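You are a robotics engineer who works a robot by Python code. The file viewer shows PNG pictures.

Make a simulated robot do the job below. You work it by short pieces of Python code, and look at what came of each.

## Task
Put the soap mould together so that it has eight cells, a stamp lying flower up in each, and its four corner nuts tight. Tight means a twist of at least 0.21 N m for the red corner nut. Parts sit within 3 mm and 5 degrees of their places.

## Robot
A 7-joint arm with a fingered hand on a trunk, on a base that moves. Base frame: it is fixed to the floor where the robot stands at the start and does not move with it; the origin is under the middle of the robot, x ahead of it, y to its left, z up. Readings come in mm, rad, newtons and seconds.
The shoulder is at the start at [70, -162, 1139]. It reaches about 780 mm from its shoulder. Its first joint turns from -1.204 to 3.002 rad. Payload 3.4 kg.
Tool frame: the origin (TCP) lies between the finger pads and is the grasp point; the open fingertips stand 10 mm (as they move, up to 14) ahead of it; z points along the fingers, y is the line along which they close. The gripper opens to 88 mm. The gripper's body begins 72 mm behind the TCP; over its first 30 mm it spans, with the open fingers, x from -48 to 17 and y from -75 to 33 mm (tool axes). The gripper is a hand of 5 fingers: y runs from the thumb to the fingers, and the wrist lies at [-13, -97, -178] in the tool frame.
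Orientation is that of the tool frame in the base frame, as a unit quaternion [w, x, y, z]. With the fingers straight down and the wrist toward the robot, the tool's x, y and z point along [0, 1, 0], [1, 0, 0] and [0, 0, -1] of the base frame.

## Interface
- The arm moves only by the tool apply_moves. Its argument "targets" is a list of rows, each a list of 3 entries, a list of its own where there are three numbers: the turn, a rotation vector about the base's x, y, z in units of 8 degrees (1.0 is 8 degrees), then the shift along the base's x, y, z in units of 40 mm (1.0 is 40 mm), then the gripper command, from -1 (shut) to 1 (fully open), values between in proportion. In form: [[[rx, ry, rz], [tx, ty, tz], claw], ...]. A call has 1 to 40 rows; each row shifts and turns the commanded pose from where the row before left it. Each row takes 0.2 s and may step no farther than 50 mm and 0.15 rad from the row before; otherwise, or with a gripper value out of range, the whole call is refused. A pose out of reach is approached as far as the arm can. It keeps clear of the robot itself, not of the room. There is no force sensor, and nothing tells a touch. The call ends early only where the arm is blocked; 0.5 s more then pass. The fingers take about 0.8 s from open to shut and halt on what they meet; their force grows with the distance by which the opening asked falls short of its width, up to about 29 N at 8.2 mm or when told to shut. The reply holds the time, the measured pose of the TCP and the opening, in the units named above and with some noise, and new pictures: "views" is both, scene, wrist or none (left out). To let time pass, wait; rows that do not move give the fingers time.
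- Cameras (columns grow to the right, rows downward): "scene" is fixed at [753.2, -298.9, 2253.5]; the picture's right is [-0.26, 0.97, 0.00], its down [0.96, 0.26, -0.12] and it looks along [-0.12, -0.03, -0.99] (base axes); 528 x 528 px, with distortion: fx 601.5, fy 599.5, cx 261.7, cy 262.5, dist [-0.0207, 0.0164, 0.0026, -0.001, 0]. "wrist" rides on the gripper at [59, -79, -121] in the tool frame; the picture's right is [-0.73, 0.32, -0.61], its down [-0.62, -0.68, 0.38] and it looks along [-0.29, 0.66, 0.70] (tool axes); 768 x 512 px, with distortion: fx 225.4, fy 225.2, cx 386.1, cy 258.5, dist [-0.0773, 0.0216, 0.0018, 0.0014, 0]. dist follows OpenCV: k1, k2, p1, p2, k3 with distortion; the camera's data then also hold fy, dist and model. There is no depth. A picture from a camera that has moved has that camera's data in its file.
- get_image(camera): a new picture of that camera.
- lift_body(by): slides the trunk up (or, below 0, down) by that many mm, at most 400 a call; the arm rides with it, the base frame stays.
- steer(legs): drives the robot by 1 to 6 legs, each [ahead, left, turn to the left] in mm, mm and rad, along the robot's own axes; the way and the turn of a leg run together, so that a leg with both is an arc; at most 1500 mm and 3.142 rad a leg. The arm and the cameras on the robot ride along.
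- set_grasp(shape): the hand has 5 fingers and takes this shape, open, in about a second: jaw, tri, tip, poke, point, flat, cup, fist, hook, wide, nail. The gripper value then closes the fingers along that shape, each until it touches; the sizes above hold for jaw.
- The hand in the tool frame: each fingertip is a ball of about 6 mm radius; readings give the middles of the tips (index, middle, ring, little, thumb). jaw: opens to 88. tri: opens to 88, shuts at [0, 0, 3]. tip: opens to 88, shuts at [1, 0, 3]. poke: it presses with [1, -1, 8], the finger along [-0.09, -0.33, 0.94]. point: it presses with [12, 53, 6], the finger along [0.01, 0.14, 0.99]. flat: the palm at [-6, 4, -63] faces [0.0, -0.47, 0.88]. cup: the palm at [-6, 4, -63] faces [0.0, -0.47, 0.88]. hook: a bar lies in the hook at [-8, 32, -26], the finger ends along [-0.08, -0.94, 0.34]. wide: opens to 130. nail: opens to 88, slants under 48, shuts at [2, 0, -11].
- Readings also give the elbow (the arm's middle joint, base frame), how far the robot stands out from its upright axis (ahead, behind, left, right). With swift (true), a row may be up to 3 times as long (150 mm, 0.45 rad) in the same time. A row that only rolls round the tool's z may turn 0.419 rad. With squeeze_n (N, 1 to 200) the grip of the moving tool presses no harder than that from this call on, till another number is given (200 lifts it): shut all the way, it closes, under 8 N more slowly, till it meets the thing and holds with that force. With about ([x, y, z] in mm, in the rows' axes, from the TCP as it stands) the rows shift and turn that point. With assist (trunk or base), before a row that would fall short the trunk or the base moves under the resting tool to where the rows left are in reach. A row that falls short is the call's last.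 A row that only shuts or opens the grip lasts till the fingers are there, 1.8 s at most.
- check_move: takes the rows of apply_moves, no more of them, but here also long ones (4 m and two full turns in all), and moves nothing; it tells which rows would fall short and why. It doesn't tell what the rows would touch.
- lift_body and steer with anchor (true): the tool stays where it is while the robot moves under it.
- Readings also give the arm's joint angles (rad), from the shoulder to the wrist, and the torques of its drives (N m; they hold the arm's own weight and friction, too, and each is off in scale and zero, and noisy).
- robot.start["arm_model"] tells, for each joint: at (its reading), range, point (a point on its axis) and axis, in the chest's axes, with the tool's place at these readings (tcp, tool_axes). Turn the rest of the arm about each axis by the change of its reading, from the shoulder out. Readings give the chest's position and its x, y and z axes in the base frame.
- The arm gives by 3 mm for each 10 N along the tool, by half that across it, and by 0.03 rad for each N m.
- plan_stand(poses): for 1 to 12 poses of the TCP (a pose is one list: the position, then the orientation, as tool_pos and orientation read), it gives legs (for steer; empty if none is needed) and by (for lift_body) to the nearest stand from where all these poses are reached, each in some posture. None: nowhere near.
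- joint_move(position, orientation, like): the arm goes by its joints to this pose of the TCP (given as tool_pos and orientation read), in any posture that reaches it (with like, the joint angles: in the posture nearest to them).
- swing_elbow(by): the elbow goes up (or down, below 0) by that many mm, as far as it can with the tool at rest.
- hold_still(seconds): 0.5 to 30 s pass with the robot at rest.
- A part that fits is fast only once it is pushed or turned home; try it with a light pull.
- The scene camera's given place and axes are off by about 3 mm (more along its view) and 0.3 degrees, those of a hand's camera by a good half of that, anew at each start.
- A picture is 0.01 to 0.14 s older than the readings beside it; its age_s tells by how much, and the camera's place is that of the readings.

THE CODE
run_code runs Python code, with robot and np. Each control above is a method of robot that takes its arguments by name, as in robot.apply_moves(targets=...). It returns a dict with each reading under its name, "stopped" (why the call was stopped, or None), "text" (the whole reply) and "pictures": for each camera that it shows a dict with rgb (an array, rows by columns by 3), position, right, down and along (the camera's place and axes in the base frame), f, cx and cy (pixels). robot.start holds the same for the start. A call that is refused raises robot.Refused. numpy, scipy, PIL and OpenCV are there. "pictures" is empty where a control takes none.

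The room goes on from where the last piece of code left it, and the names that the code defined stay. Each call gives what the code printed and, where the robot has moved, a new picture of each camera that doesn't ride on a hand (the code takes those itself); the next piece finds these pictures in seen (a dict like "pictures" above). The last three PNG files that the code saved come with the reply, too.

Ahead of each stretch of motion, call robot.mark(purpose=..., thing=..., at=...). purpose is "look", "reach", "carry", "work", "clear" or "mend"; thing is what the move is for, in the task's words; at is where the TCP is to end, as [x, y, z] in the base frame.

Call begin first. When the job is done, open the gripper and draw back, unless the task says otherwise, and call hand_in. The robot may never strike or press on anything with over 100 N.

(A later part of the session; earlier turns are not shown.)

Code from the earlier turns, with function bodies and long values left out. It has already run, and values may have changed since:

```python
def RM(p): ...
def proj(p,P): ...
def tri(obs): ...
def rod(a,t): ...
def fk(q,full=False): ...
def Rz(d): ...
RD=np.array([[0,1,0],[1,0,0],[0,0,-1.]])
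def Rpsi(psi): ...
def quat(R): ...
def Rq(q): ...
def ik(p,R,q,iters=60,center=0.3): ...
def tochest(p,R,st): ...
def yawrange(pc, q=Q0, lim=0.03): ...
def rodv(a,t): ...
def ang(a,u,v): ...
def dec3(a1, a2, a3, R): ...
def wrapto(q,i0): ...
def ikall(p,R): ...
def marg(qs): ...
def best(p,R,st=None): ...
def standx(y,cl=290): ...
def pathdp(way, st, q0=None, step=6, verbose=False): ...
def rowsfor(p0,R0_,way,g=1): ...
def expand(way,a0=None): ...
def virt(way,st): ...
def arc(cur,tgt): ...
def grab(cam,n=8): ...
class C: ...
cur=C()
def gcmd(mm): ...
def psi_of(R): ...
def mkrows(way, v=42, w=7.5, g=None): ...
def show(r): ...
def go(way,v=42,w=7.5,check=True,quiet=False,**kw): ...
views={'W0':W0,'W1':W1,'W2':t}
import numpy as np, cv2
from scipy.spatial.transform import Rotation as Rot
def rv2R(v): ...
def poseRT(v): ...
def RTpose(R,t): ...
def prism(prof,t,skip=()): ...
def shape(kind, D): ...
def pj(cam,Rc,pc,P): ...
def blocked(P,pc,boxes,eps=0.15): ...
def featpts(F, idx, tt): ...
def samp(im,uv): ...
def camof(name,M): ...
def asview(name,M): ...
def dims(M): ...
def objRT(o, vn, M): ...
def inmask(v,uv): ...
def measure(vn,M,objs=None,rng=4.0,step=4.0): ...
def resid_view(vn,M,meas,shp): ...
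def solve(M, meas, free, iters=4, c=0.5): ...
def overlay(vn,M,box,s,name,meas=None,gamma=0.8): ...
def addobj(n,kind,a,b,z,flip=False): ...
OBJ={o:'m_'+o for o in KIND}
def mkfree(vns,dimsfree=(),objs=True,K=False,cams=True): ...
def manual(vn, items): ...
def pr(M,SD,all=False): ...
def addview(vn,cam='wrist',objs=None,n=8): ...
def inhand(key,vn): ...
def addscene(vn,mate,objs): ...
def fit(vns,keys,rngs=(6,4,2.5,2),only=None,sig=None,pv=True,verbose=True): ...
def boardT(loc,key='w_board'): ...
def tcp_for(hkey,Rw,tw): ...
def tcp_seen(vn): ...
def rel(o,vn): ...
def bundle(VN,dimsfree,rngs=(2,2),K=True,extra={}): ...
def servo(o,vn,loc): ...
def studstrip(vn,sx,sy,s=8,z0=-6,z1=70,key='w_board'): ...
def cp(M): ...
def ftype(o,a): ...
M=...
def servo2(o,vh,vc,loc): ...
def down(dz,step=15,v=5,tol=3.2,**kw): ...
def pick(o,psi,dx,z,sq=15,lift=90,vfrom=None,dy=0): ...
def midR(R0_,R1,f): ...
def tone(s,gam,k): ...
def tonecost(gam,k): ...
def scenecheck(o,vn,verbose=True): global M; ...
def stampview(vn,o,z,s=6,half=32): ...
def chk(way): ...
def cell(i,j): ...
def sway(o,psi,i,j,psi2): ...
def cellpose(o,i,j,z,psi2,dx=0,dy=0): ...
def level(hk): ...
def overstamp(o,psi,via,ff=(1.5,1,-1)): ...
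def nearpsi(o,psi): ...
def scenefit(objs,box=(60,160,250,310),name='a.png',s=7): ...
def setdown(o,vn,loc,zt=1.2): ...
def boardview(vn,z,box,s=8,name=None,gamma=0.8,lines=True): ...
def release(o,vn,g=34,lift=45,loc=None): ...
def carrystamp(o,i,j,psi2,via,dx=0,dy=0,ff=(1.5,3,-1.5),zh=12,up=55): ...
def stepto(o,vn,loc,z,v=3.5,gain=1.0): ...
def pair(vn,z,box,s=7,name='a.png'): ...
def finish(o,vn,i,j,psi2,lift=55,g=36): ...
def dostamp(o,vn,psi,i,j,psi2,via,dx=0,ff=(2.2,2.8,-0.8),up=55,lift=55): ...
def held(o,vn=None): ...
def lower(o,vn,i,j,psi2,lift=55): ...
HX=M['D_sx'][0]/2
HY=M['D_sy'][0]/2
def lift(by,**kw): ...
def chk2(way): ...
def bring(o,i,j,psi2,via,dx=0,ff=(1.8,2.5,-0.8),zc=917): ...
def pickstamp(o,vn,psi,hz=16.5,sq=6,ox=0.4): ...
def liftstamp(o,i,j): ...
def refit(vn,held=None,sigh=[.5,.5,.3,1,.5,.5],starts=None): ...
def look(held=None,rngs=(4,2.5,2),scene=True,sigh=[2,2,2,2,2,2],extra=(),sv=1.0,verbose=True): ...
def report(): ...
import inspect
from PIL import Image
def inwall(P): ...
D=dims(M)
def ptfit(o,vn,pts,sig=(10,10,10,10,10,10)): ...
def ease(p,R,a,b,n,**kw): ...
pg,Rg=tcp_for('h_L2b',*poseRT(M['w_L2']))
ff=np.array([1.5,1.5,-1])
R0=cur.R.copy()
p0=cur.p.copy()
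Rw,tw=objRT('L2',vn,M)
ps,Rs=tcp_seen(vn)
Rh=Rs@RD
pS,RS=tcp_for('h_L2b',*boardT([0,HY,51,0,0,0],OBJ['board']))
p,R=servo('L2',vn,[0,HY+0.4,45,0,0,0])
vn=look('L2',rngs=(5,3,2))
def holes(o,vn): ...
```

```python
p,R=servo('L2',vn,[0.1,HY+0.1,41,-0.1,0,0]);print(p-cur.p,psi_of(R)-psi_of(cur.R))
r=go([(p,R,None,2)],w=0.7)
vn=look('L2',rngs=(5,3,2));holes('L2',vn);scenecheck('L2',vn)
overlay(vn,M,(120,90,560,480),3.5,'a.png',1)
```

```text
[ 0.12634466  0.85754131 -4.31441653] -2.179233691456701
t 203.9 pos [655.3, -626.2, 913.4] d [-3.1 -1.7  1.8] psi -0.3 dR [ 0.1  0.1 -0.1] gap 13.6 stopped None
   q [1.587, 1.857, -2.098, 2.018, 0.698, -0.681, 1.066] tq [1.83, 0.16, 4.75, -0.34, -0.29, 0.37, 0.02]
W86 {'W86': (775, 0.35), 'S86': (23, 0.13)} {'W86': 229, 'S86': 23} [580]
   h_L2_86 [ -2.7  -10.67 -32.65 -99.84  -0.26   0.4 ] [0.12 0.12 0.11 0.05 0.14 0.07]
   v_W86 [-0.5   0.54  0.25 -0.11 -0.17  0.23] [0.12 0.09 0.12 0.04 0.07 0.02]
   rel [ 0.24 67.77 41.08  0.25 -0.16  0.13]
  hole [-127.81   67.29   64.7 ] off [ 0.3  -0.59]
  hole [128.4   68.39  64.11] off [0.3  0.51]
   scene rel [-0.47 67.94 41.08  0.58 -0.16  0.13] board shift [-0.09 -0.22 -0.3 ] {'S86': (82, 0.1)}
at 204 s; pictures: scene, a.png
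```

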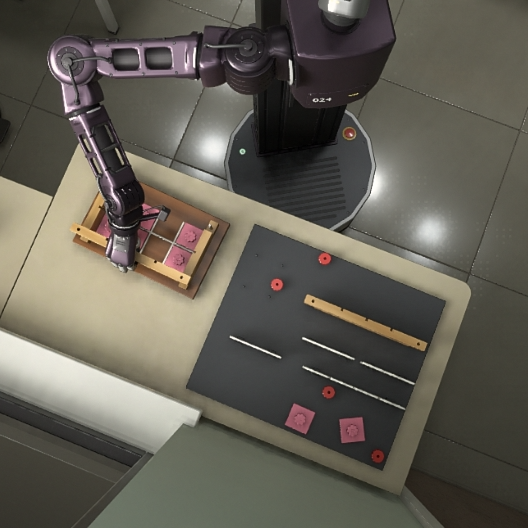

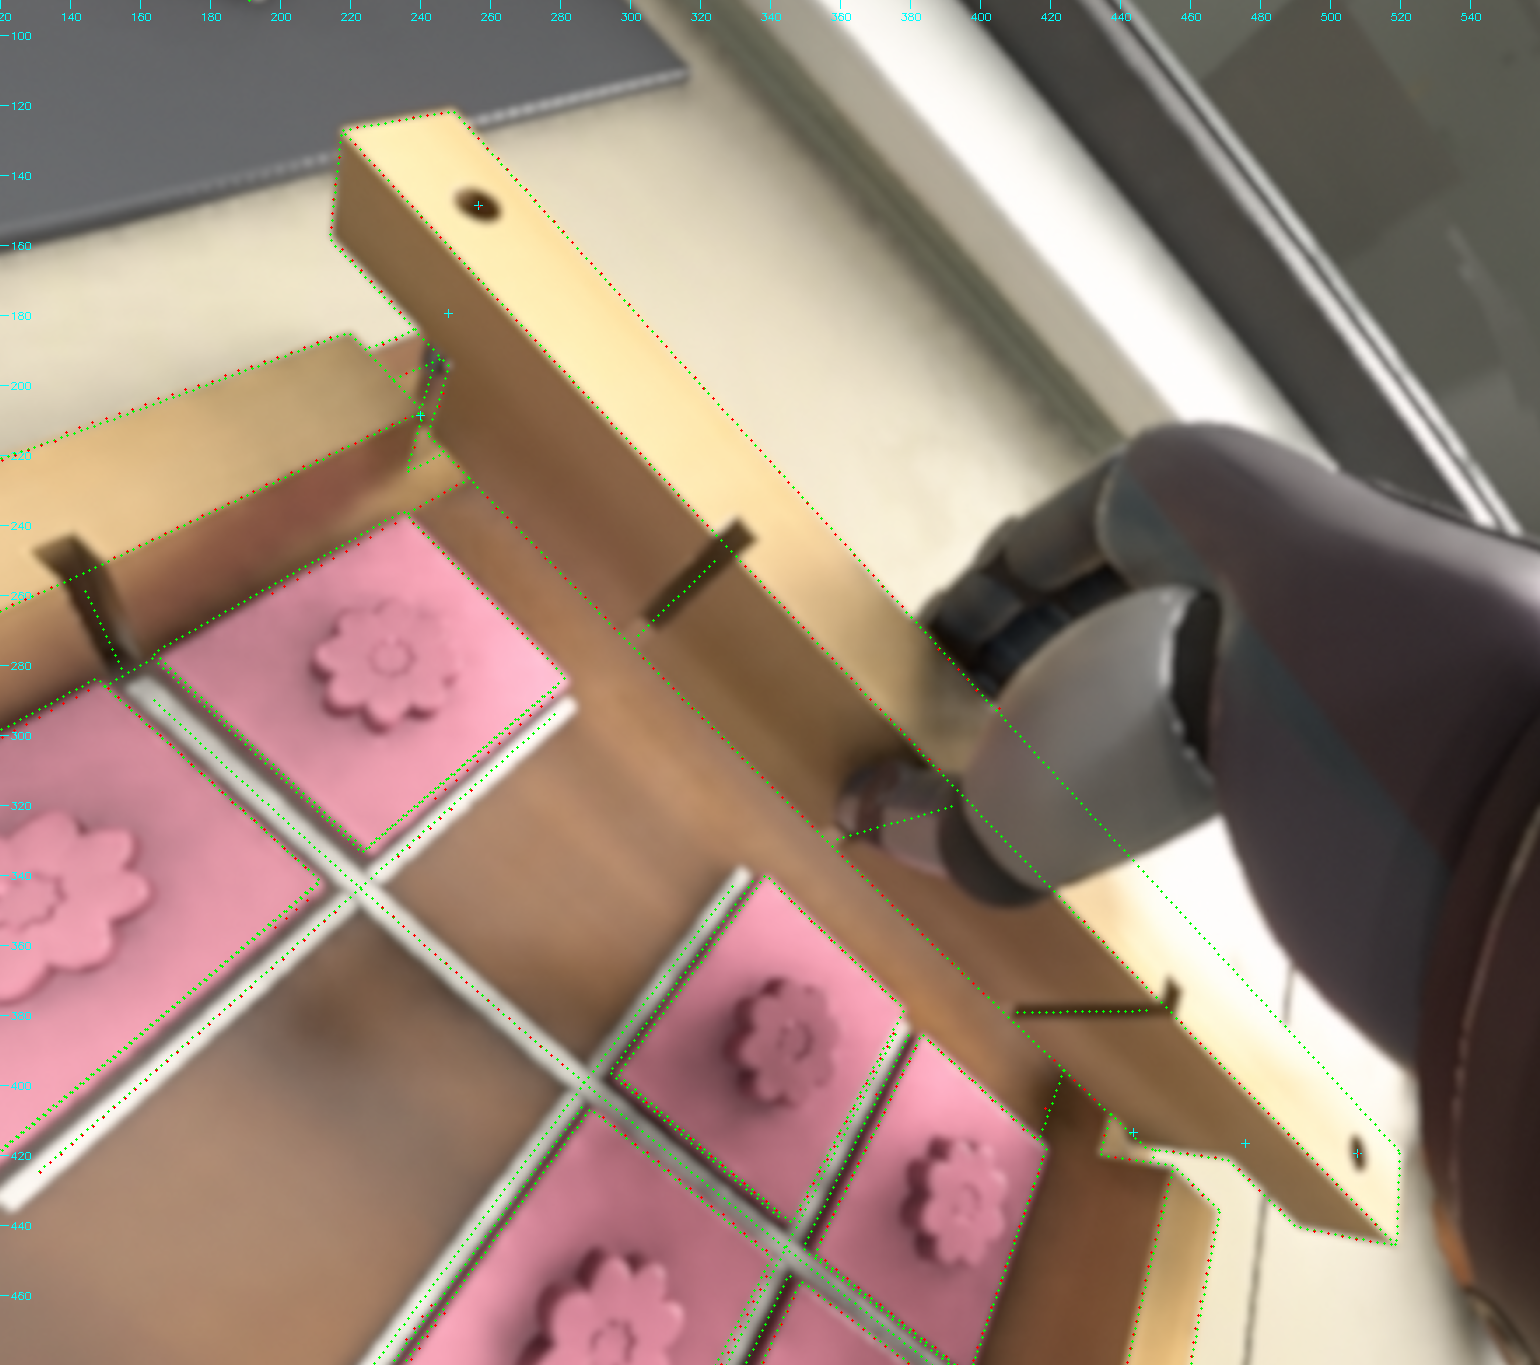

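```python
Mb=cp(M)
keys=['w_board2','b_A','b_B']+['b_S%d'%i for i in range(1,7)]+['h_L2_84','h_L2_85','h_L2_86']
sig={'w_board2':[1,1,0,.5,0,0],'b_A':[.4,.4,.5,.3,0,0],'b_B':[.4,.4,.5,.3,0,0]}
for i in range(1,7): sig['b_S%d'%i]=[1,1,.4,1,0,0]
for k in keys[-3:]: sig[k]=[1,1,1,1,1,1]
me=fit(['W84','W85','W86','S84','S85','S86'],keys,rngs=(2.5,2,1.5),sig=sig,only=['board','A','B','L2']+['S%d'%i for i in range(1,7)])
for v_ in['W85','W86']: print(rel('L2',v_).round(2));holes('L2',v_)
Image.fromarray(np.hstack([studstrip('W84',-1,1,key='w_board2'),studstrip('W84',1,1,key='w_board2'),studstrip('W79',-1,1,key='w_board2'),studstrip('W79',1,1,key='w_board2'),studstrip('W85',1,1,key='w_board2'),studstrip('W86',-1,1,key='w_board2')])).save('a.png')
overlay('S86',M,(60,160,240,310),8,'b.png',1)
```

```text
{'W84': (667, 0.23), 'W85': (772, 0.13), 'W86': (797, 0.15), 'S84': (307, 0.17), 'S85': (229, 0.17), 'S86': (232, 0.16)}
   w_board2 [ 587.1  -625.44  839.79 -100.53    0.      0.  ] [0.06 0.1  0.   0.04 0.   0.  ]
   b_A [-128.78    0.13    1.08   90.12    0.      0.  ] [0.08 0.11 0.22 0.06 0.   0.  ]
   b_B [128.14   0.01   1.11 -89.68   0.     0.  ] [0.2  0.2  0.25 0.14 0.   0.  ]
   b_S1 [90.44 29.09  0.9  90.27  0.    0.  ] [0.21 0.12 0.29 0.21 0.   0.  ]
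   b_S2 [-91.19 -30.39   1.    90.42   0.     0.  ] [0.07 0.07 0.21 0.08 0.   0.  ]
   b_S3 [ 30.01 -29.03   0.93  90.05   0.     0.  ] [0.18 0.09 0.31 0.22 0.   0.  ]
   b_S4 [-90.1   30.58   0.93  90.46   0.     0.  ] [0.07 0.07 0.19 0.12 0.   0.  ]
   b_S5 [ 91.31 -28.98   1.02  90.98   0.     0.  ] [0.25 0.13 0.35 0.31 0.   0.  ]
   b_S6 [30.2  30.65  0.3  89.76  0.    0.  ] [0.19 0.09 0.28 0.22 0.   0.  ]
   h_L2_84 [  -2.89  -10.3   -32.56 -101.79   -0.     -0.09] [0.1  0.12 0.11 0.05 0.11 0.07]
   h_L2_85 [ -2.75 -10.69 -32.54 -99.92  -0.22   0.37] [0.12 0.12 0.11 0.05 0.14 0.07]
   h_L2_86 [ -2.76 -10.76 -32.56 -99.79  -0.24   0.46] [0.12 0.12 0.11 0.05 0.14 0.08]
   v_W84 [ 0.4  -0.14 -0.86 -0.17  0.17 -0.01] [0.13 0.16 0.2  0.06 0.06 0.03]
   v_W85 [ 1.2  -0.37  0.66 -0.13  0.02 -0.1 ] [0.13 0.14 0.19 0.06 0.07 0.03]
   v_W86 [-0.21  0.56  0.1  -0.04  0.    0.18] [0.13 0.13 0.19 0.06 0.07 0.03]
    W84 {'A': 84, 'B': 23, 'L2': 249, 'S1': 26, 'S2': 35, 'S4': 113, 'S6': 26, 'board': 111}
    W85 {'A': 119, 'B': 44, 'L2': 229, 'S1': 57, 'S2': 119, 'S3': 32, 'S4': 51, 'S5': 28, 'S6': 42, 'board': 51}
    W86 {'A': 121, 'B': 42, 'L2': 227, 'S1': 58, 'S2': 120, 'S3': 43, 'S4': 57, 'S5': 29, 'S6': 42, 'board': 58}
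    S84 {'A': 68, 'B': 12, 'L2': 46, 'S2': 24, 'S3': 29, 'S4': 24, 'S5': 17, 'S6': 11, 'board': 76}
    S85 {'A': 62, 'B': 10, 'L2': 20, 'S1': 11, 'S2': 23, 'S3': 17, 'S4': 16, 'S6': 12, 'board': 58}
    S86 {'A': 64, 'B': 13, 'L2': 25, 'S1': 11, 'S2': 22, 'S3': 14, 'S4': 17, 'S6': 8, 'board': 58}
[ 0.26 68.62 45.27  2.38  0.08  0.44]
  hole [-127.55   63.26   69.58] off [ 0.56 -4.63]
  hole [128.44  73.92  67.61] off [0.33 6.04]
[-0.25 67.86 41.08  0.55 -0.32  0.23]
  hole [-128.26   66.76   64.93] off [-0.15 -1.12]
  hole [127.95  69.21  63.89] off [-0.16  1.33]
at 204 s; pictures: a.png, b.png
```

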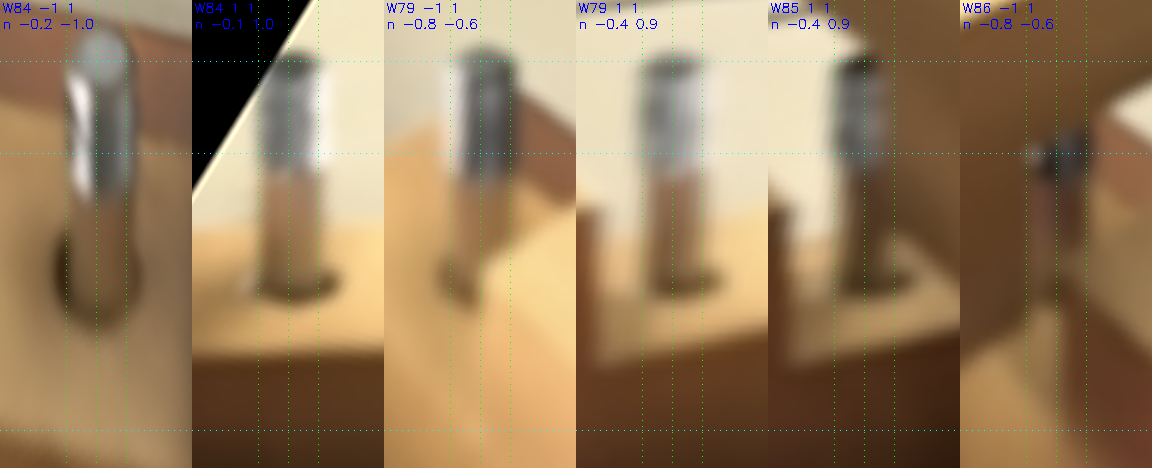

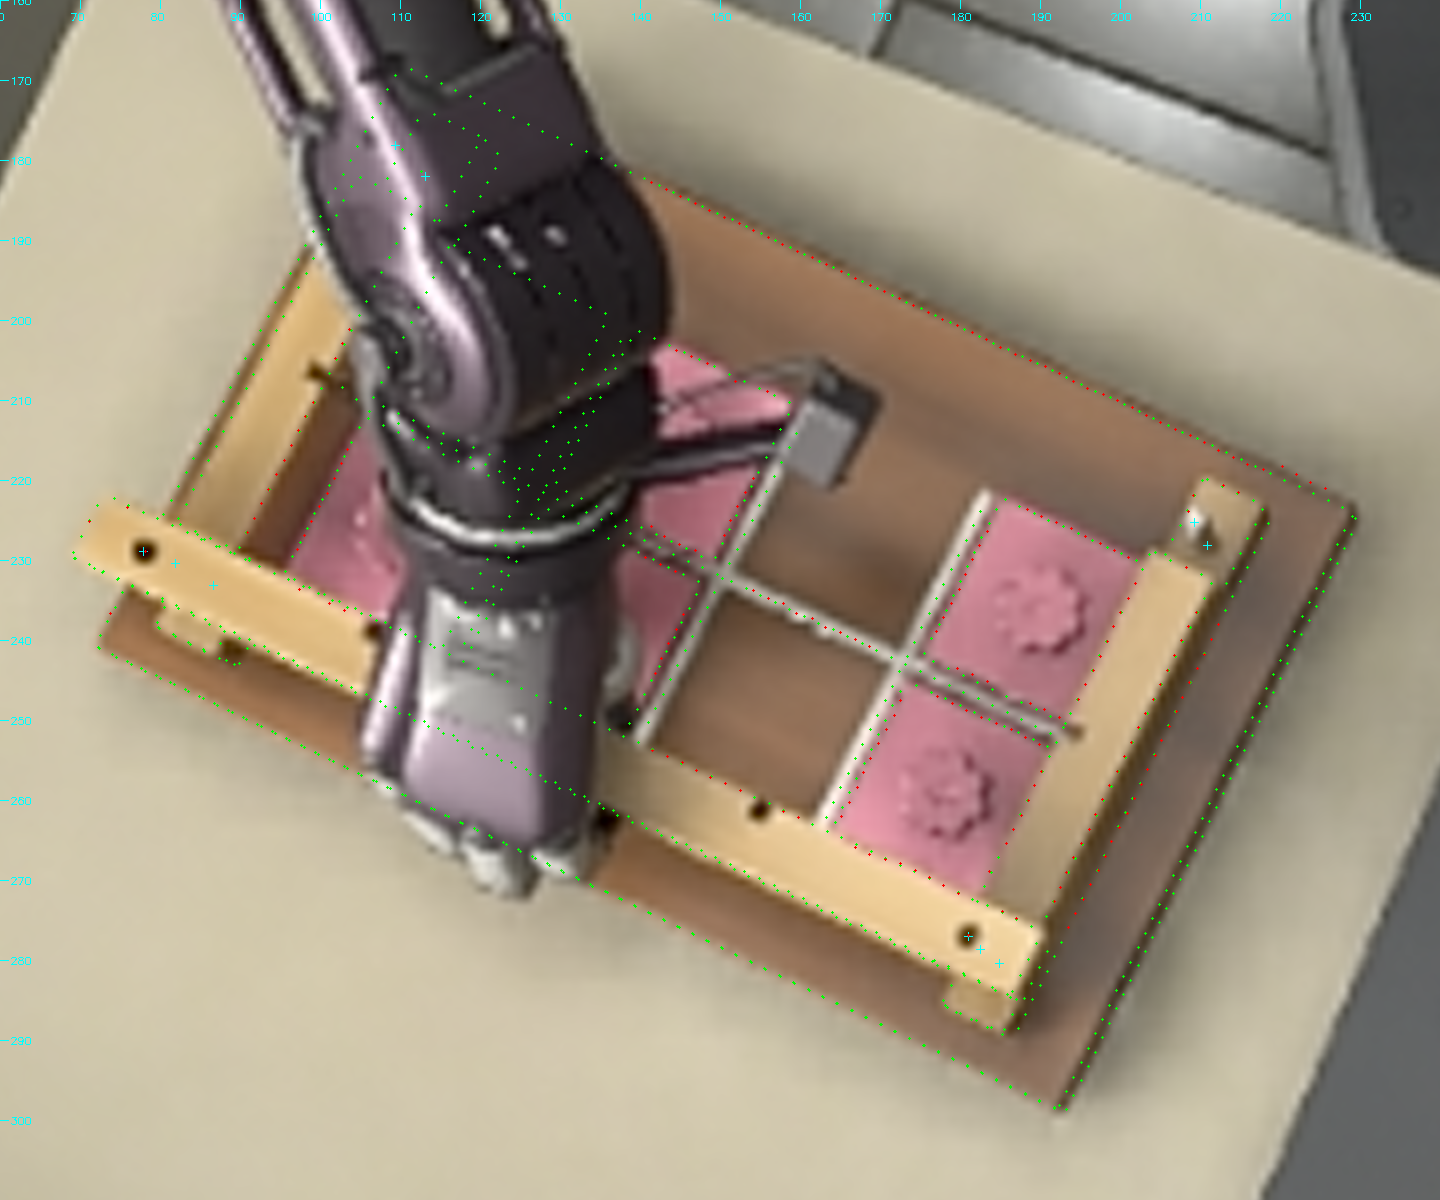

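```python
p,R=servo('L2',vn,[0,HY,39,0.03,0,0]);print(p-cur.p,psi_of(R)-psi_of(cur.R))
r=go([(p,R,None,1.2)],w=0.4)
vn=look('L2',rngs=(3,2,1.5));holes('L2',vn);scenecheck('L2',vn)
```

```text
[-0.07406684 -0.11308442 -2.12548737] -0.5181835325044657
t 204.7 pos [656.3, -626.4, 910.3] d [-2.  -1.8  0.8] psi -0.9 dR [ 0.5 -0.  -0.1] gap 13.6 stopped None
   q [1.595, 1.855, -2.119, 2.018, 0.667, -0.675, 1.101] tq [1.16, -0.27, 4.88, -0.32, -0.29, 0.48, 0.03]
W87 {'W87': (830, 0.16), 'S87': (27, 0.09)} {'W87': 230, 'S87': 27} [764, 764]
   h_L2_87 [ -2.76 -10.71 -32.57 -99.83  -0.25   0.48] [0.12 0.12 0.11 0.05 0.14 0.07]
   v_W87 [-1.18  0.48  0.42 -0.    0.21 -0.17] [0.1  0.08 0.11 0.03 0.06 0.02]
   rel [-1.1  67.96 38.77 -0.27  0.08  0.54]
  hole [-128.99   68.54   63.29] off [-0.88  0.65]
  hole [127.21  67.33  60.9 ] off [-0.89 -0.55]
   scene rel [-1.21 67.92 38.77 -0.26  0.08  0.54] board shift [ 0.01 -0.06 -0.04] {'S87': (84, 0.11)}
at 205 s; pictures: scene
```

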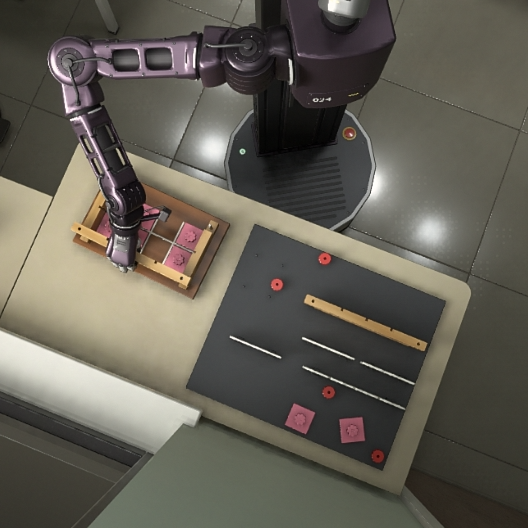

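```python
p,R=servo('L2',vn,[0,HY,38.6,0.03,0.08,0.3]);print(p-cur.p,psi_of(R)-psi_of(cur.R))
r=go([(p,R,None,1.2)],w=0.4)
vn=look('L2',rngs=(3,2,1.5));holes('L2',vn);scenecheck('L2',vn)
```

```text
[-0.31452123 -0.92560059 -0.21422009] 0.301445915723424
t 205.3 pos [655.5, -626.6, 908.9] d [-2.5 -1.1 -0.4] psi -0.9 dR [ 0.3 -0.3 -0.4] gap 13.1 stopped None
   q [1.595, 1.859, -2.119, 2.023, 0.656, -0.681, 1.107] tq [0.87, 0.66, 5.07, 0.17, -0.28, 0.47, -0.02]
W88 {'W88': (831, 0.15), 'S88': (26, 0.08)} {'W88': 226, 'S88': 26} [761]
   h_L2_88 [ -2.9  -10.48 -32.67 -98.05  -0.21   0.43] [0.12 0.12 0.11 0.05 0.13 0.07]
   v_W88 [ 0.67  0.28 -0.2  -0.14  0.08 -0.21] [0.1  0.08 0.11 0.04 0.06 0.02]
   rel [-0.49 68.03 38.34  1.53  0.33  0.09]
  hole [-128.51   64.48   61.87] off [-0.41 -3.4 ]
  hole [127.61  71.31  61.46] off [-0.5   3.43]
   scene rel [-0.73 67.92 38.34  1.56  0.33  0.09] board shift [ 0.01 -0.08 -0.04] {'S88': (82, 0.11)}
at 205 s; pictures: scene
```

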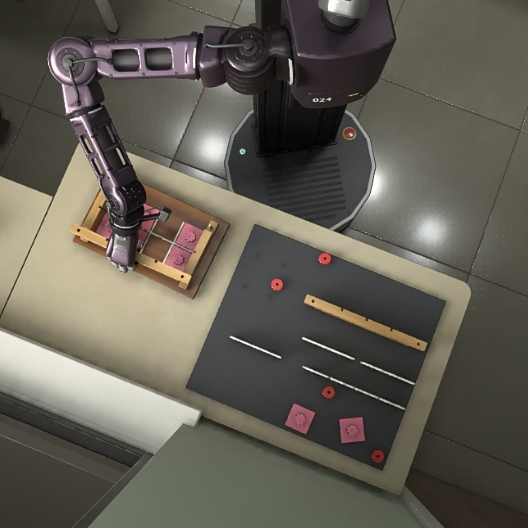

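```python
for v_ in ['W84','W85','W86','W87','W88','W16','W17','W18','W21','W22']:
    o='L2' if int(v_[1:])>50 else 'B';R,t=poseRT(M[views[v_]['objs'][o]]);T=np.array(views[v_]['tips'])
    print(v_,M[views[v_]['objs'][o]][3].round(1),T[:,1],T[:,0],((T@RD.T-t)@R)[:,1].round(1))
print(cur.r['text'])
```

```text
W84 -101.8 [ 12.5  11.    7.6   9.2 -13.9] [  4.3  -9.  -23.5 -36.3   0.8] [ 12.1  13.3  13.   17.1 -13. ]
W85 -99.9 [ 12.5  12.3   9.1   9.2 -13.9] [  4.3  -8.8 -23.  -36.3   0.2] [ 12.3  14.4  13.7  16.  -13. ]
W86 -99.8 [ 12.5  12.3   9.1   9.2 -13.9] [  4.3  -8.8 -23.  -36.3   0.2] [ 12.4  14.4  13.6  16.  -13. ]
W87 -99.8 [ 12.5  12.3   9.1   9.2 -13.9] [  4.3  -8.8 -23.  -36.3   0.2] [ 12.4  14.4  13.6  16.  -13. ]
W88 -98.1 [ 13.5  12.3   9.2   9.2 -14.2] [  5.4  -8.8 -23.8 -36.3   0.3] [ 13.9  14.7  13.7  15.4 -12.8]
W16 82.0 [ 12.1  10.4   8.8   8.5 -15.5] [  3.8  -9.3 -22.9 -35.1   1.1] [-12.8 -13.  -13.3 -14.6  14.1]
W17 83.6 [ 12.1  10.9   8.8   8.5 -16.4] [  5.8  -9.2 -22.9 -35.1  -0.5] [-13.7 -14.2 -13.6 -14.6  13.9]
W18 83.5 [ 12.1  10.9   8.8   8.5 -16.4] [  5.8  -9.2 -22.9 -35.1  -0.5] [-13.2 -13.7 -13.1 -14.1  14.4]
W21 84.1 [ 11.7  10.9  10.   10.3 -16. ] [  5.  -10.  -23.8 -35.6   0. ] [-12.7 -13.5 -14.  -15.4  14.3]
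W22 84.0 [ 11.7  10.9  10.   10.3 -16. ] [  5.  -10.  -23.8 -35.6   0. ] [-13.1 -13.9 -14.4 -15.8  13.9]
time: 205.3
tool_pos: [655.5, -626.6, 908.9]
orientation: [0.006, 0.713, 0.702, 0.002]
finger_gap: 13.1
shape: jaw
fingertips: [[5.4, 13.5, 2.9], [-8.8, 12.3, 2.7], [-23.8, 9.2, 0.2], [-36.3, 9.2, -10.4], [0.3, -14.2, 2.3]]
joint angles: [1.595, 1.859, -2.119, 2.023, 0.656, -0.681, 1.107]
joint torques: [0.87, 0.66, 5.07, 0.17, -0.28, 0.47, -0.02]
elbow: [356.7, -755.3, 1212.6]
joints allow a turn about the tool's z of: [0.873, -0.349]
trunk travel left (down, up): [-714.0, 226.0]
robot x, y, heading: [154.4, -334.5, 0.433]
stands out: [370.0, 261.0, 261.0, 533.0]
chest position: [158.0, -338.3, 1229.0]
chest axes: [[0.9076, 0.4198, 0.0002], [-0.4198, 0.9076, 0.0028], [0.001, -0.0026, 1.0]]
at 205 s; pictures: none, as the robot has not moved
```

```python
p,R=servo('L2',vn,[0,HY,38.4,0.05,0.33,0.09]);print(p-cur.p,psi_of(R)-psi_of(cur.R))
r=go([(p,R,None,1.2)],w=0.5)
vn=look('L2',rngs=(4,2.5,1.5));holes('L2',vn);scenecheck('L2',vn)
```

```text
[ 0.03957463 -0.5314793   0.06242623] -1.4775444216017033
t 206.2 pos [655.1, -627.9, 909.4] d [-3.  -1.8  0. ] psi -1.9 dR [ 0.   0.2 -0. ] gap 13.1 stopped None
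   q [1.597, 1.852, -2.122, 2.025, 0.649, -0.703, 1.127] tq [1.87, -0.34, 4.73, 0.19, -0.36, 0.3, 0.05]
W89 {'W89': (831, 0.15), 'S89': (30, 0.14)} {'W89': 229, 'S89': 30} [759, 759]
   h_L2_89 [ -2.87 -10.51 -32.76 -98.04  -0.25   0.4 ] [0.12 0.11 0.11 0.05 0.13 0.07]
   v_W89 [ 0.72 -0.77 -0.61  0.03  0.16 -0.01] [0.1  0.08 0.12 0.04 0.06 0.02]
   rel [ 1.38 67.06 37.65  0.56 -0.03 -0.3 ]
  hole [-126.84   65.81   60.32] off [ 1.27 -2.08]
  hole [129.36  68.32  61.65] off [1.25 0.44]
   scene rel [ 1.14 67.11 37.65  0.65 -0.03 -0.3 ] board shift [-0.   -0.06 -0.06] {'S89': (87, 0.12)}
at 206 s; pictures: scene
```

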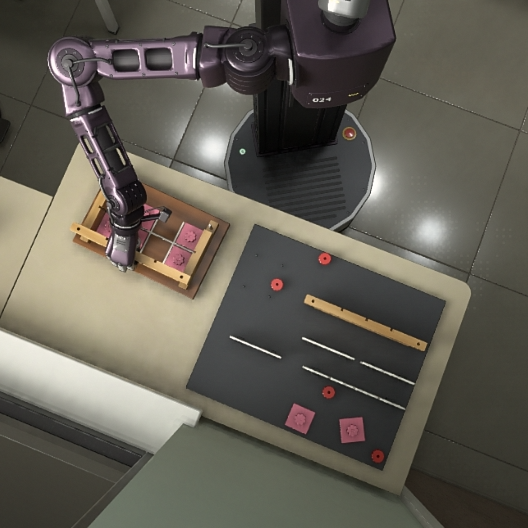

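```python
def meanservo(o,vns,loc):
    key=OBJ[o];ps_=[];Rs_=[]
    for v_ in vns:
        pd,Rd=tcp_for(key,*boardT(loc,views[v_]['objs']['board']));ps,Rs=tcp_seen(v_);pc,Rc=views[v_]['cmd']
        ps_.append(pc+pd-ps);Rs_.append(Rd@Rs.T@Rc)
    print(np.round(ps_,1).tolist(),[round(psi_of(x),2) for x in Rs_])
    return np.mean(ps_,0),Rot.from_matrix(Rs_).mean().as_matrix()
def circle(p,R,dz,rad,n=8,per=4,ph=0):
    return [(p+[rad*np.cos(ph+2*np.pi*i/per)*(i<n),rad*np.sin(ph+2*np.pi*i/per)*(i<n),-dz*i/n],R,None,50) for i in range(1,n+1)]
p,R=meanservo('L2',['W85','W86','W87','W88','W89'],[0,HY,38.2,0.05,0,0]);print(p-cur.p,psi_of(R)-psi_of(cur.R))
r=go([(p,R,None,1.0)]+circle(p,R,4.2,0.8),w=0.5)
vn=look('L2',rngs=(4,2.5,1.5));holes('L2',vn);scenecheck('L2',vn)
```

```text
[[658.6, -625.1, 909.0], [658.7, -625.0, 908.9], [658.5, -625.7, 909.0], [658.2, -626.0, 909.2], [659.2, -625.0, 910.0]] [np.float64(-2.26), np.float64(-2.48), np.float64(-2.21), np.float64(-1.93), np.float64(-2.43)]
[ 0.58361466  0.69015696 -0.12159272] -0.34284231231844053
t 208.4 pos [656.2, -626.5, 905.0] d [-2.4 -1.1 -0. ] psi -2.3 dR [-0.1  0.  -0. ] gap 12.7 stopped None
   q [1.599, 1.841, -2.138, 2.018, 0.63, -0.698, 1.159] tq [1.95, -0.34, 4.69, 0.17, -0.34, 0.33, 0.07]
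W90 {'W90': (829, 0.17), 'S90': (31, 0.17)} {'W90': 223, 'S90': 31} [763, 763]
   h_L2_90 [ -3.04 -11.14 -32.58 -98.27  -0.28  -0.29] [0.12 0.12 0.11 0.05 0.14 0.08]
   v_W90 [-0.12 -0.5   0.92 -0.03  0.14 -0.08] [0.1  0.07 0.12 0.04 0.06 0.02]
   rel [ 1.22 67.37 34.2  -0.24 -0.18 -0.88]
  hole [-127.22   67.98   55.57] off [0.88 0.1 ]
  hole [128.96  66.91  59.48] off [ 0.85 -0.98]
   scene rel [ 1.19 67.37 34.2  -0.26 -0.18 -0.88] board shift [-0.01 -0.09 -0.04] {'S90': (86, 0.12)}
at 208 s; pictures: scene
```

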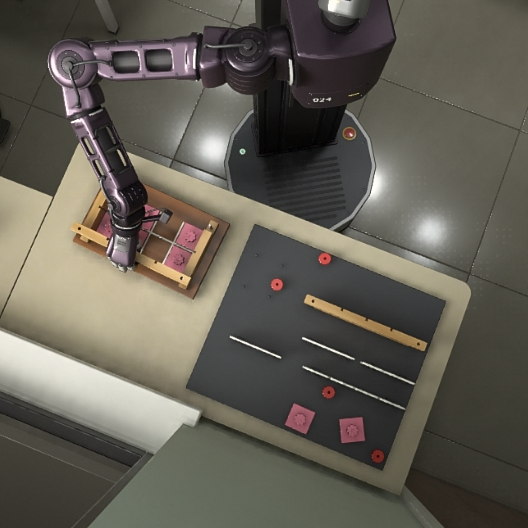

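```python
Rb,tb=poseRT(M[OBJ['board']])
p=cur.p+Rb@np.array([-1.0,0.6,-0.3]);R=Rz(0.25)@cur.R
r=go([(p,R,None,0.7)]+circle(p,R,2.7,0.7,n=5),w=0.5)
vn=look('L2',rngs=(4,2.5,1.5));holes('L2',vn);scenecheck('L2',vn)
```

```text
t 210.2 pos [657.4, -627.0, 903.4] d [-2.  -2.5  1.4] psi -2.3 dR [ 0.1  0.2 -0.3] gap 12.2 stopped None
   q [1.599, 1.831, -2.149, 2.009, 0.621, -0.691, 1.173] tq [1.6, -0.09, 4.97, -0.08, -0.36, 0.36, 0.01]
W91 {'W91': (839, 0.17), 'S91': (23, 0.17)} {'W91': 221, 'S91': 23} [767]
   h_L2_91 [ -3.06 -11.09 -32.61 -97.83  -0.02  -0.23] [0.13 0.12 0.1  0.05 0.15 0.07]
   v_W91 [ 0.88  0.22 -0.26 -0.04  0.07 -0.08] [0.1  0.07 0.13 0.04 0.06 0.01]
   rel [-0.05 68.4  31.31  0.19  0.09 -0.74]
  hole [-128.45   67.94   52.98] off [-0.34  0.05]
  hole [127.74  68.79  56.29] off [-0.37  0.91]
   scene rel [-0.08 68.45 31.31  0.19  0.09 -0.74] board shift [-0.05 -0.08 -0.05] {'S91': (79, 0.14)}
at 210 s; pictures: scene
```

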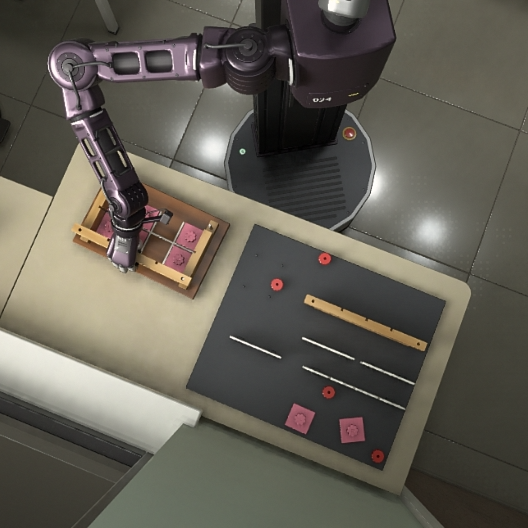

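```python
p,R=servo('L2',vn,[0,HY+0.3,28,0.0,0,0])
r=go([(p,R,None,3)]);print(down(19,step=10,v=5))
vn=look('L2',rngs=(4,2.5,1.5));holes('L2',vn)
overlay(vn,M,(120,90,560,480),3,'a.png',1)
```

```text
t 210.8 pos [657.5, -626.1, 900.2] d [-1.7 -1.2  1.3] psi -2.3 dR [ 0.3  0.1 -0.1] gap 12.3 stopped None
   q [1.599, 1.833, -2.161, 1.998, 0.616, -0.66, 1.183] tq [2.29, 0.35, 4.84, 0.03, -0.38, 0.56, 0.08]
t 211.5 pos [658.0, -627.7, 888.8] d [-1.2 -2.8 -0.6] psi -2.3 dR [ 0.5 -0.1 -0.1] gap 12.5 stopped None
   q [1.602, 1.817, -2.201, 1.981, 0.569, -0.637, 1.232] tq [2.23, -0.23, 4.66, -0.04, -0.31, 0.4, 0.06]
t 212.3 pos [657.5, -626.7, 881.5] d [-1.7 -1.8  1.6] psi -2.3 dR [ 0.4 -0.  -0.1] gap 12.4 stopped None
   q [1.609, 1.798, -2.243, 1.962, 0.524, -0.614, 1.283] tq [2.19, -0.42, 4.55, -0.26, -0.3, 0.33, 0.06]
True
W92 {'W92': (811, 0.19), 'S92': (28, 0.17)} {'W92': 199, 'S92': 28} [718]
   h_L2_92 [ -2.32  -9.48 -32.96 -98.18   0.46  -0.34] [0.16 0.15 0.19 0.07 0.15 0.11]
   v_W92 [-0.85  0.14  0.45 -0.11  0.01  0.  ] [0.1  0.06 0.15 0.03 0.08 0.01]
   rel [-1.72 68.39  9.25 -0.07  0.77  0.21]
  hole [-129.74   68.23   33.05] off [-1.63  0.35]
  hole [126.48  67.92  32.11] off [-1.63  0.03]
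at 212 s; pictures: scene, a.png
```

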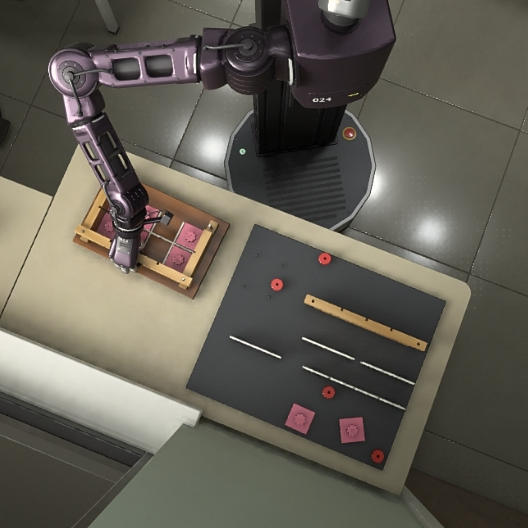

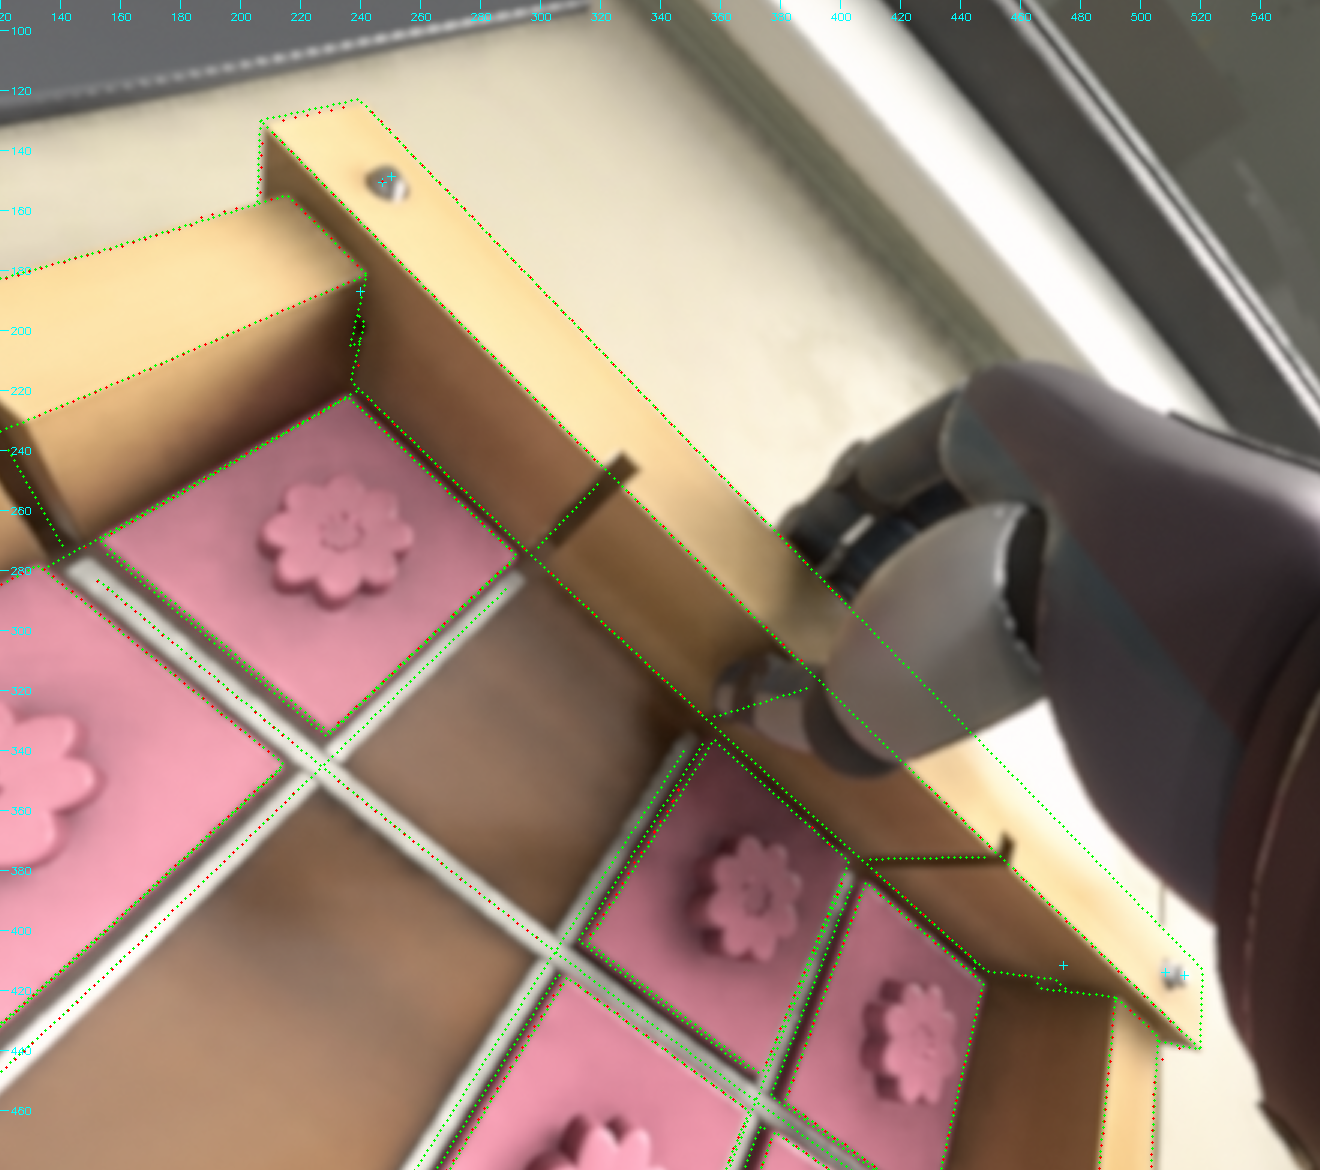

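```python
p=cur.p+Rb@np.array([0.8,0,-8.8])
r=go([(p,cur.R,None,3)])
vn=look('L2',rngs=(4,2.5,1.5));holes('L2',vn)
overlay(vn,M,(120,90,560,480),3,'a.png',1)
```

```text
t 213.1 pos [657.2, -626.9, 872.8] d [-1.9 -1.2  1.7] psi -2.4 dR [ 0.4 -0.2 -0.2] gap 12.5 stopped None
   q [1.534, 1.763, -2.22, 1.941, 0.461, -0.583, 1.374] tq [1.47, 0.42, 3.61, -0.34, -0.12, 0.3, 0.03]
W93 {'W93': (731, 0.2), 'S93': (15, 0.2)} {'W93': 135, 'S93': 15} [645, 649]
   h_L2_93 [ -2.79 -10.29 -32.49 -98.41   0.12  -0.98] [0.37 0.2  0.22 0.08 0.38 0.13]
   v_W93 [-0.85  0.65 -0.38 -0.02  0.03 -0.14] [0.09 0.06 0.14 0.03 0.08 0.02]
   rel [-0.56 68.45  1.4  -0.31  0.45 -0.44]
  hole [-128.84   68.97   23.74] off [-0.74  1.09]
  hole [127.36  67.57  25.71] off [-0.75 -0.32]
at 213 s; pictures: scene, a.png
```

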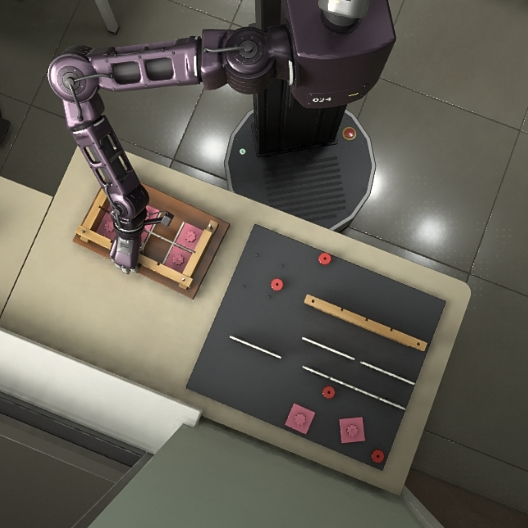

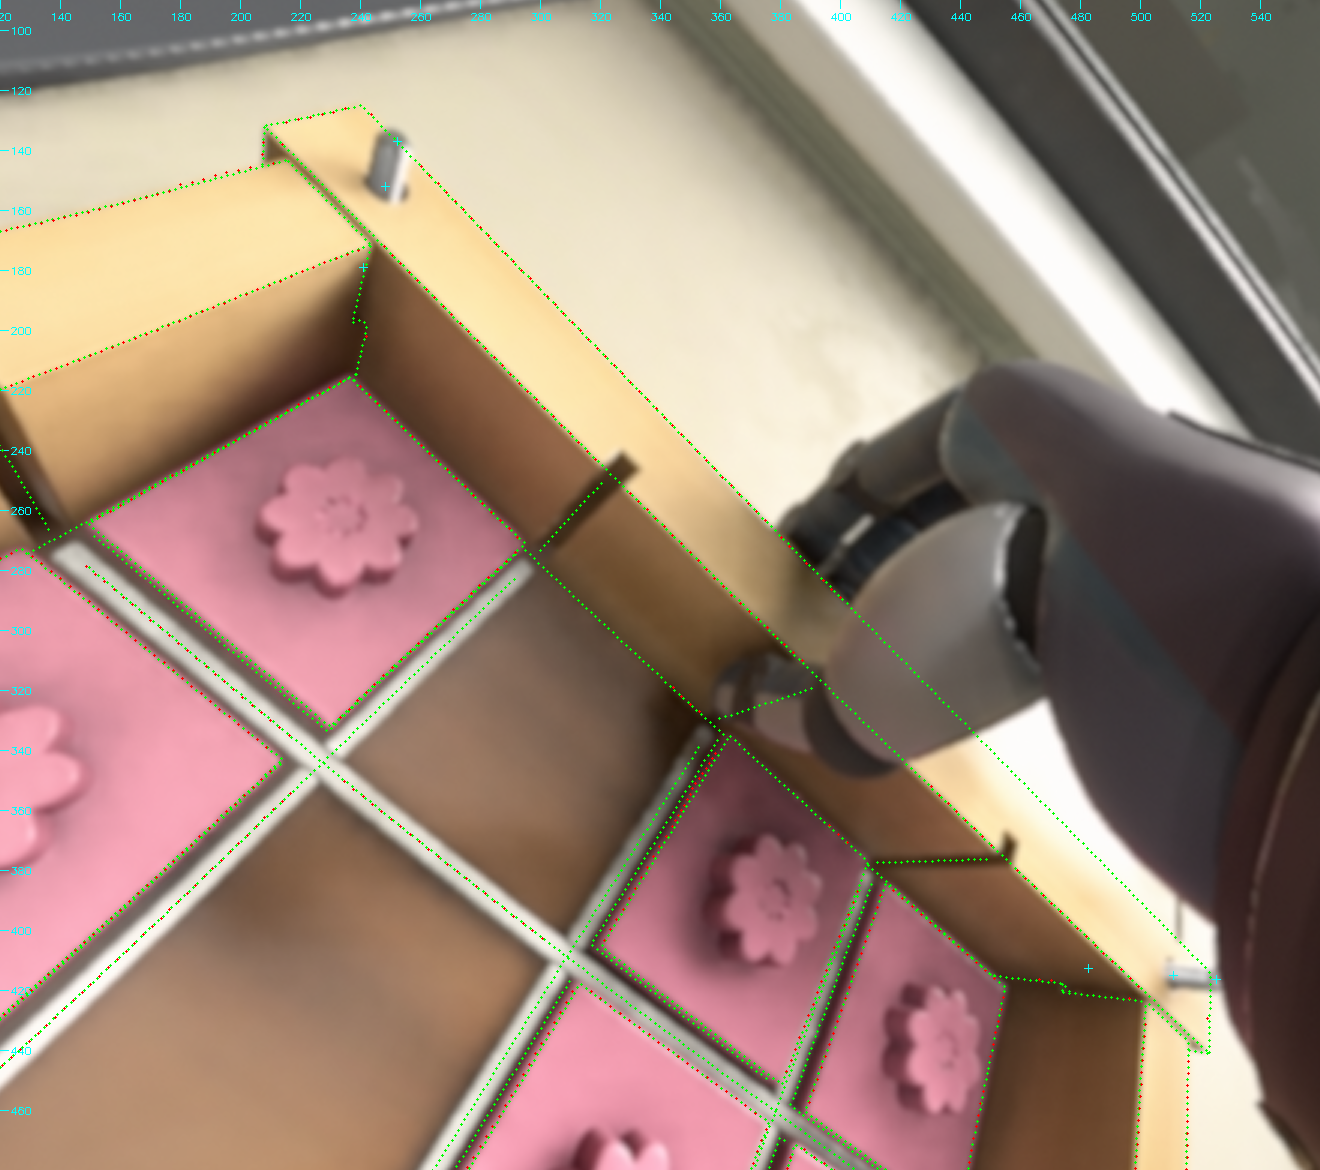

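```python
robot.mark(purpose='clear',thing='long wall',at=[float(x) for x in cur.p+[0,0,70]])
r=ease(cur.p+[0,0,-0.5],cur.R,10,34,6)
M['b_L2']=np.array([0,HY+0.3,1,0,0,0.]);OBJ['L2']='b_L2'
vn=look(None,rngs=(3,2,1.5),extra=[('L2',[1,1,1,.5,.3,.5]),('board',[1,1,0,.5,0,0])])
```

```text
t 215.2 pos [656.5, -627.4, 871.1] d [-2.6 -1.7  0.5] psi -2.4 dR [ 0.4 -0.2 -0.2] gap 33.3 stopped None
   q [1.534, 1.761, -2.227, 1.937, 0.454, -0.581, 1.382] tq [1.53, 0.99, 3.97, -0.22, -0.19, 0.23, 0.01]
W94 {'W94': (728, 0.18), 'S94': (75, 0.11)} {'W94': 0, 'S94': 0} [649, 650]
   v_W94 [-0.27 -0.83 -0.5  -0.08  0.05  0.01] [0.15 0.26 0.14 0.03 0.08 0.05]
   b_L2 [-0.29 68.35  1.23 -0.25 -0.05 -0.38] [0.26 0.26 0.23 0.1  0.24 0.14]
   w_board2 [ 587.1  -625.25  839.79 -100.55    0.      0.  ] [0.13 0.33 0.   0.05 0.   0.  ]
at 215 s; pictures: scene
```

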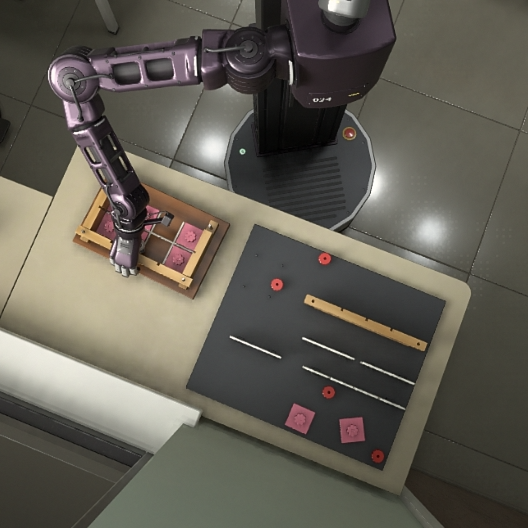

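```python
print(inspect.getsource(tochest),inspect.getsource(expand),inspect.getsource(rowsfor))
def stand():
    r=cur.r;c=r['chest position'];x,y,h=r['robot x, y, heading'];return (c[0],c[1],np.degrees(h),c[2])
print(stand())
M['h_L1']=np.array([-3,-10,-32,-98,0,0.])
pP,RP=tcp_for('h_L1',*poseRT(M['m_L1']+[0,0,M['D_zm'][0],0,0,0]));print(pP,psi_of(RP))
pS,RS=tcp_for('h_L1',*boardT([0,-HY,1,180,0,0],OBJ['board']));print(pS,psi_of(RS))
```

```text
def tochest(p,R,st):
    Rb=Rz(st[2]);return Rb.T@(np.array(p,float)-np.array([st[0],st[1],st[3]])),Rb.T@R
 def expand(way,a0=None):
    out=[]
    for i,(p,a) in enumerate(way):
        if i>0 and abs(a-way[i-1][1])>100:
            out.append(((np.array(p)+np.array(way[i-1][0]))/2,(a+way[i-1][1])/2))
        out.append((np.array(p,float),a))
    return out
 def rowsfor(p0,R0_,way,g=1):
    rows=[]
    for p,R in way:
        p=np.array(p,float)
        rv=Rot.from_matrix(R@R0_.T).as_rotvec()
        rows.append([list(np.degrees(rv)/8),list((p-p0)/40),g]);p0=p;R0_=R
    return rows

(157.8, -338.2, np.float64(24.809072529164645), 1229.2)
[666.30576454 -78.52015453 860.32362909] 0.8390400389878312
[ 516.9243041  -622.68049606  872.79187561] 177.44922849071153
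at 215 s; pictures: none, as the robot has not moved
```

```python
def virt2(way,st,full=False):
    s0=stand();w=[]
    for p,a in expand(way):
        pc,Rc=tochest(p,Rpsi(a),st);w.append((Rz(s0[2])@pc+np.array([s0[0],s0[1],s0[3]]),Rz(s0[2])@Rc))
    t=robot.check_move(targets=rowsfor(cur.p,cur.R,w))['text']
    return t if full else t.split('\n')[0][:260]
s0=stand()
for dz in(0,-25,-50,-75):
  for zc in (985,):
    st=(s0[0],s0[1],s0[2],s0[3]+dz)
    way=[(cur.p+[0,0,70],-2.4),((680,-400,965),0),(pP+[0,0,75],0.8),(pP,0.8),(pP+[0,0,70],0.8),((660,-150,zc),10),((650,-330,zc),80),((590,-520,zc),150),(pS+[0,0,90],177.4),(pS,177.4),(pS+[0,0,90],177.4)]
    v,o=pathdp(way,st,q0=np.array(cur.r['joint angles']))
    print(dz,zc,round(v,2),o[-5].round(2) if v>-1 else o,virt2(way,st))
```

```text
0 985 -1 (0, array([ 659., -626.,  941.]), -2.4) would fall short: row 8, 9, 10, 11 (row 8: joint 3, 6 at its end (1 is at the shoulder); short by 17.0 mm and 0.105 rad; another posture of the arm reaches the last pose; with assist the robot looks for a place from which the rows are in reach)
-25 985 -1 (0, array([ 659., -626.,  941.]), -2.4) would fall short: row 8, 9, 10, 11 (row 8: joint 3, 6 at its end (1 is at the shoulder); short by 33.0 mm and 0.209 rad; another posture of the arm reaches the last pose; with assist the robot looks for a place from which the rows are in reach)
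-50 985 -1 (0, array([ 659., -626.,  941.]), -2.4) would fall short: row 8, 9, 10, 11 (row 8: joint 3, 6 at its end (1 is at the shoulder); short by 45.0 mm and 0.279 rad; another posture of the arm reaches the last pose; with assist the robot looks for a place from which the rows are in reach)
-75 985 -1 (0, array([ 659., -626.,  941.]), -2.4) would fall short: row 8, 9, 10, 11 (row 8: joint 3, 6 at its end (1 is at the shoulder); short by 57.0 mm and 0.349 rad; another posture of the arm reaches the last pose; with assist the robot looks for a place from which the rows are in reach)
at 215 s; pictures: scene
```

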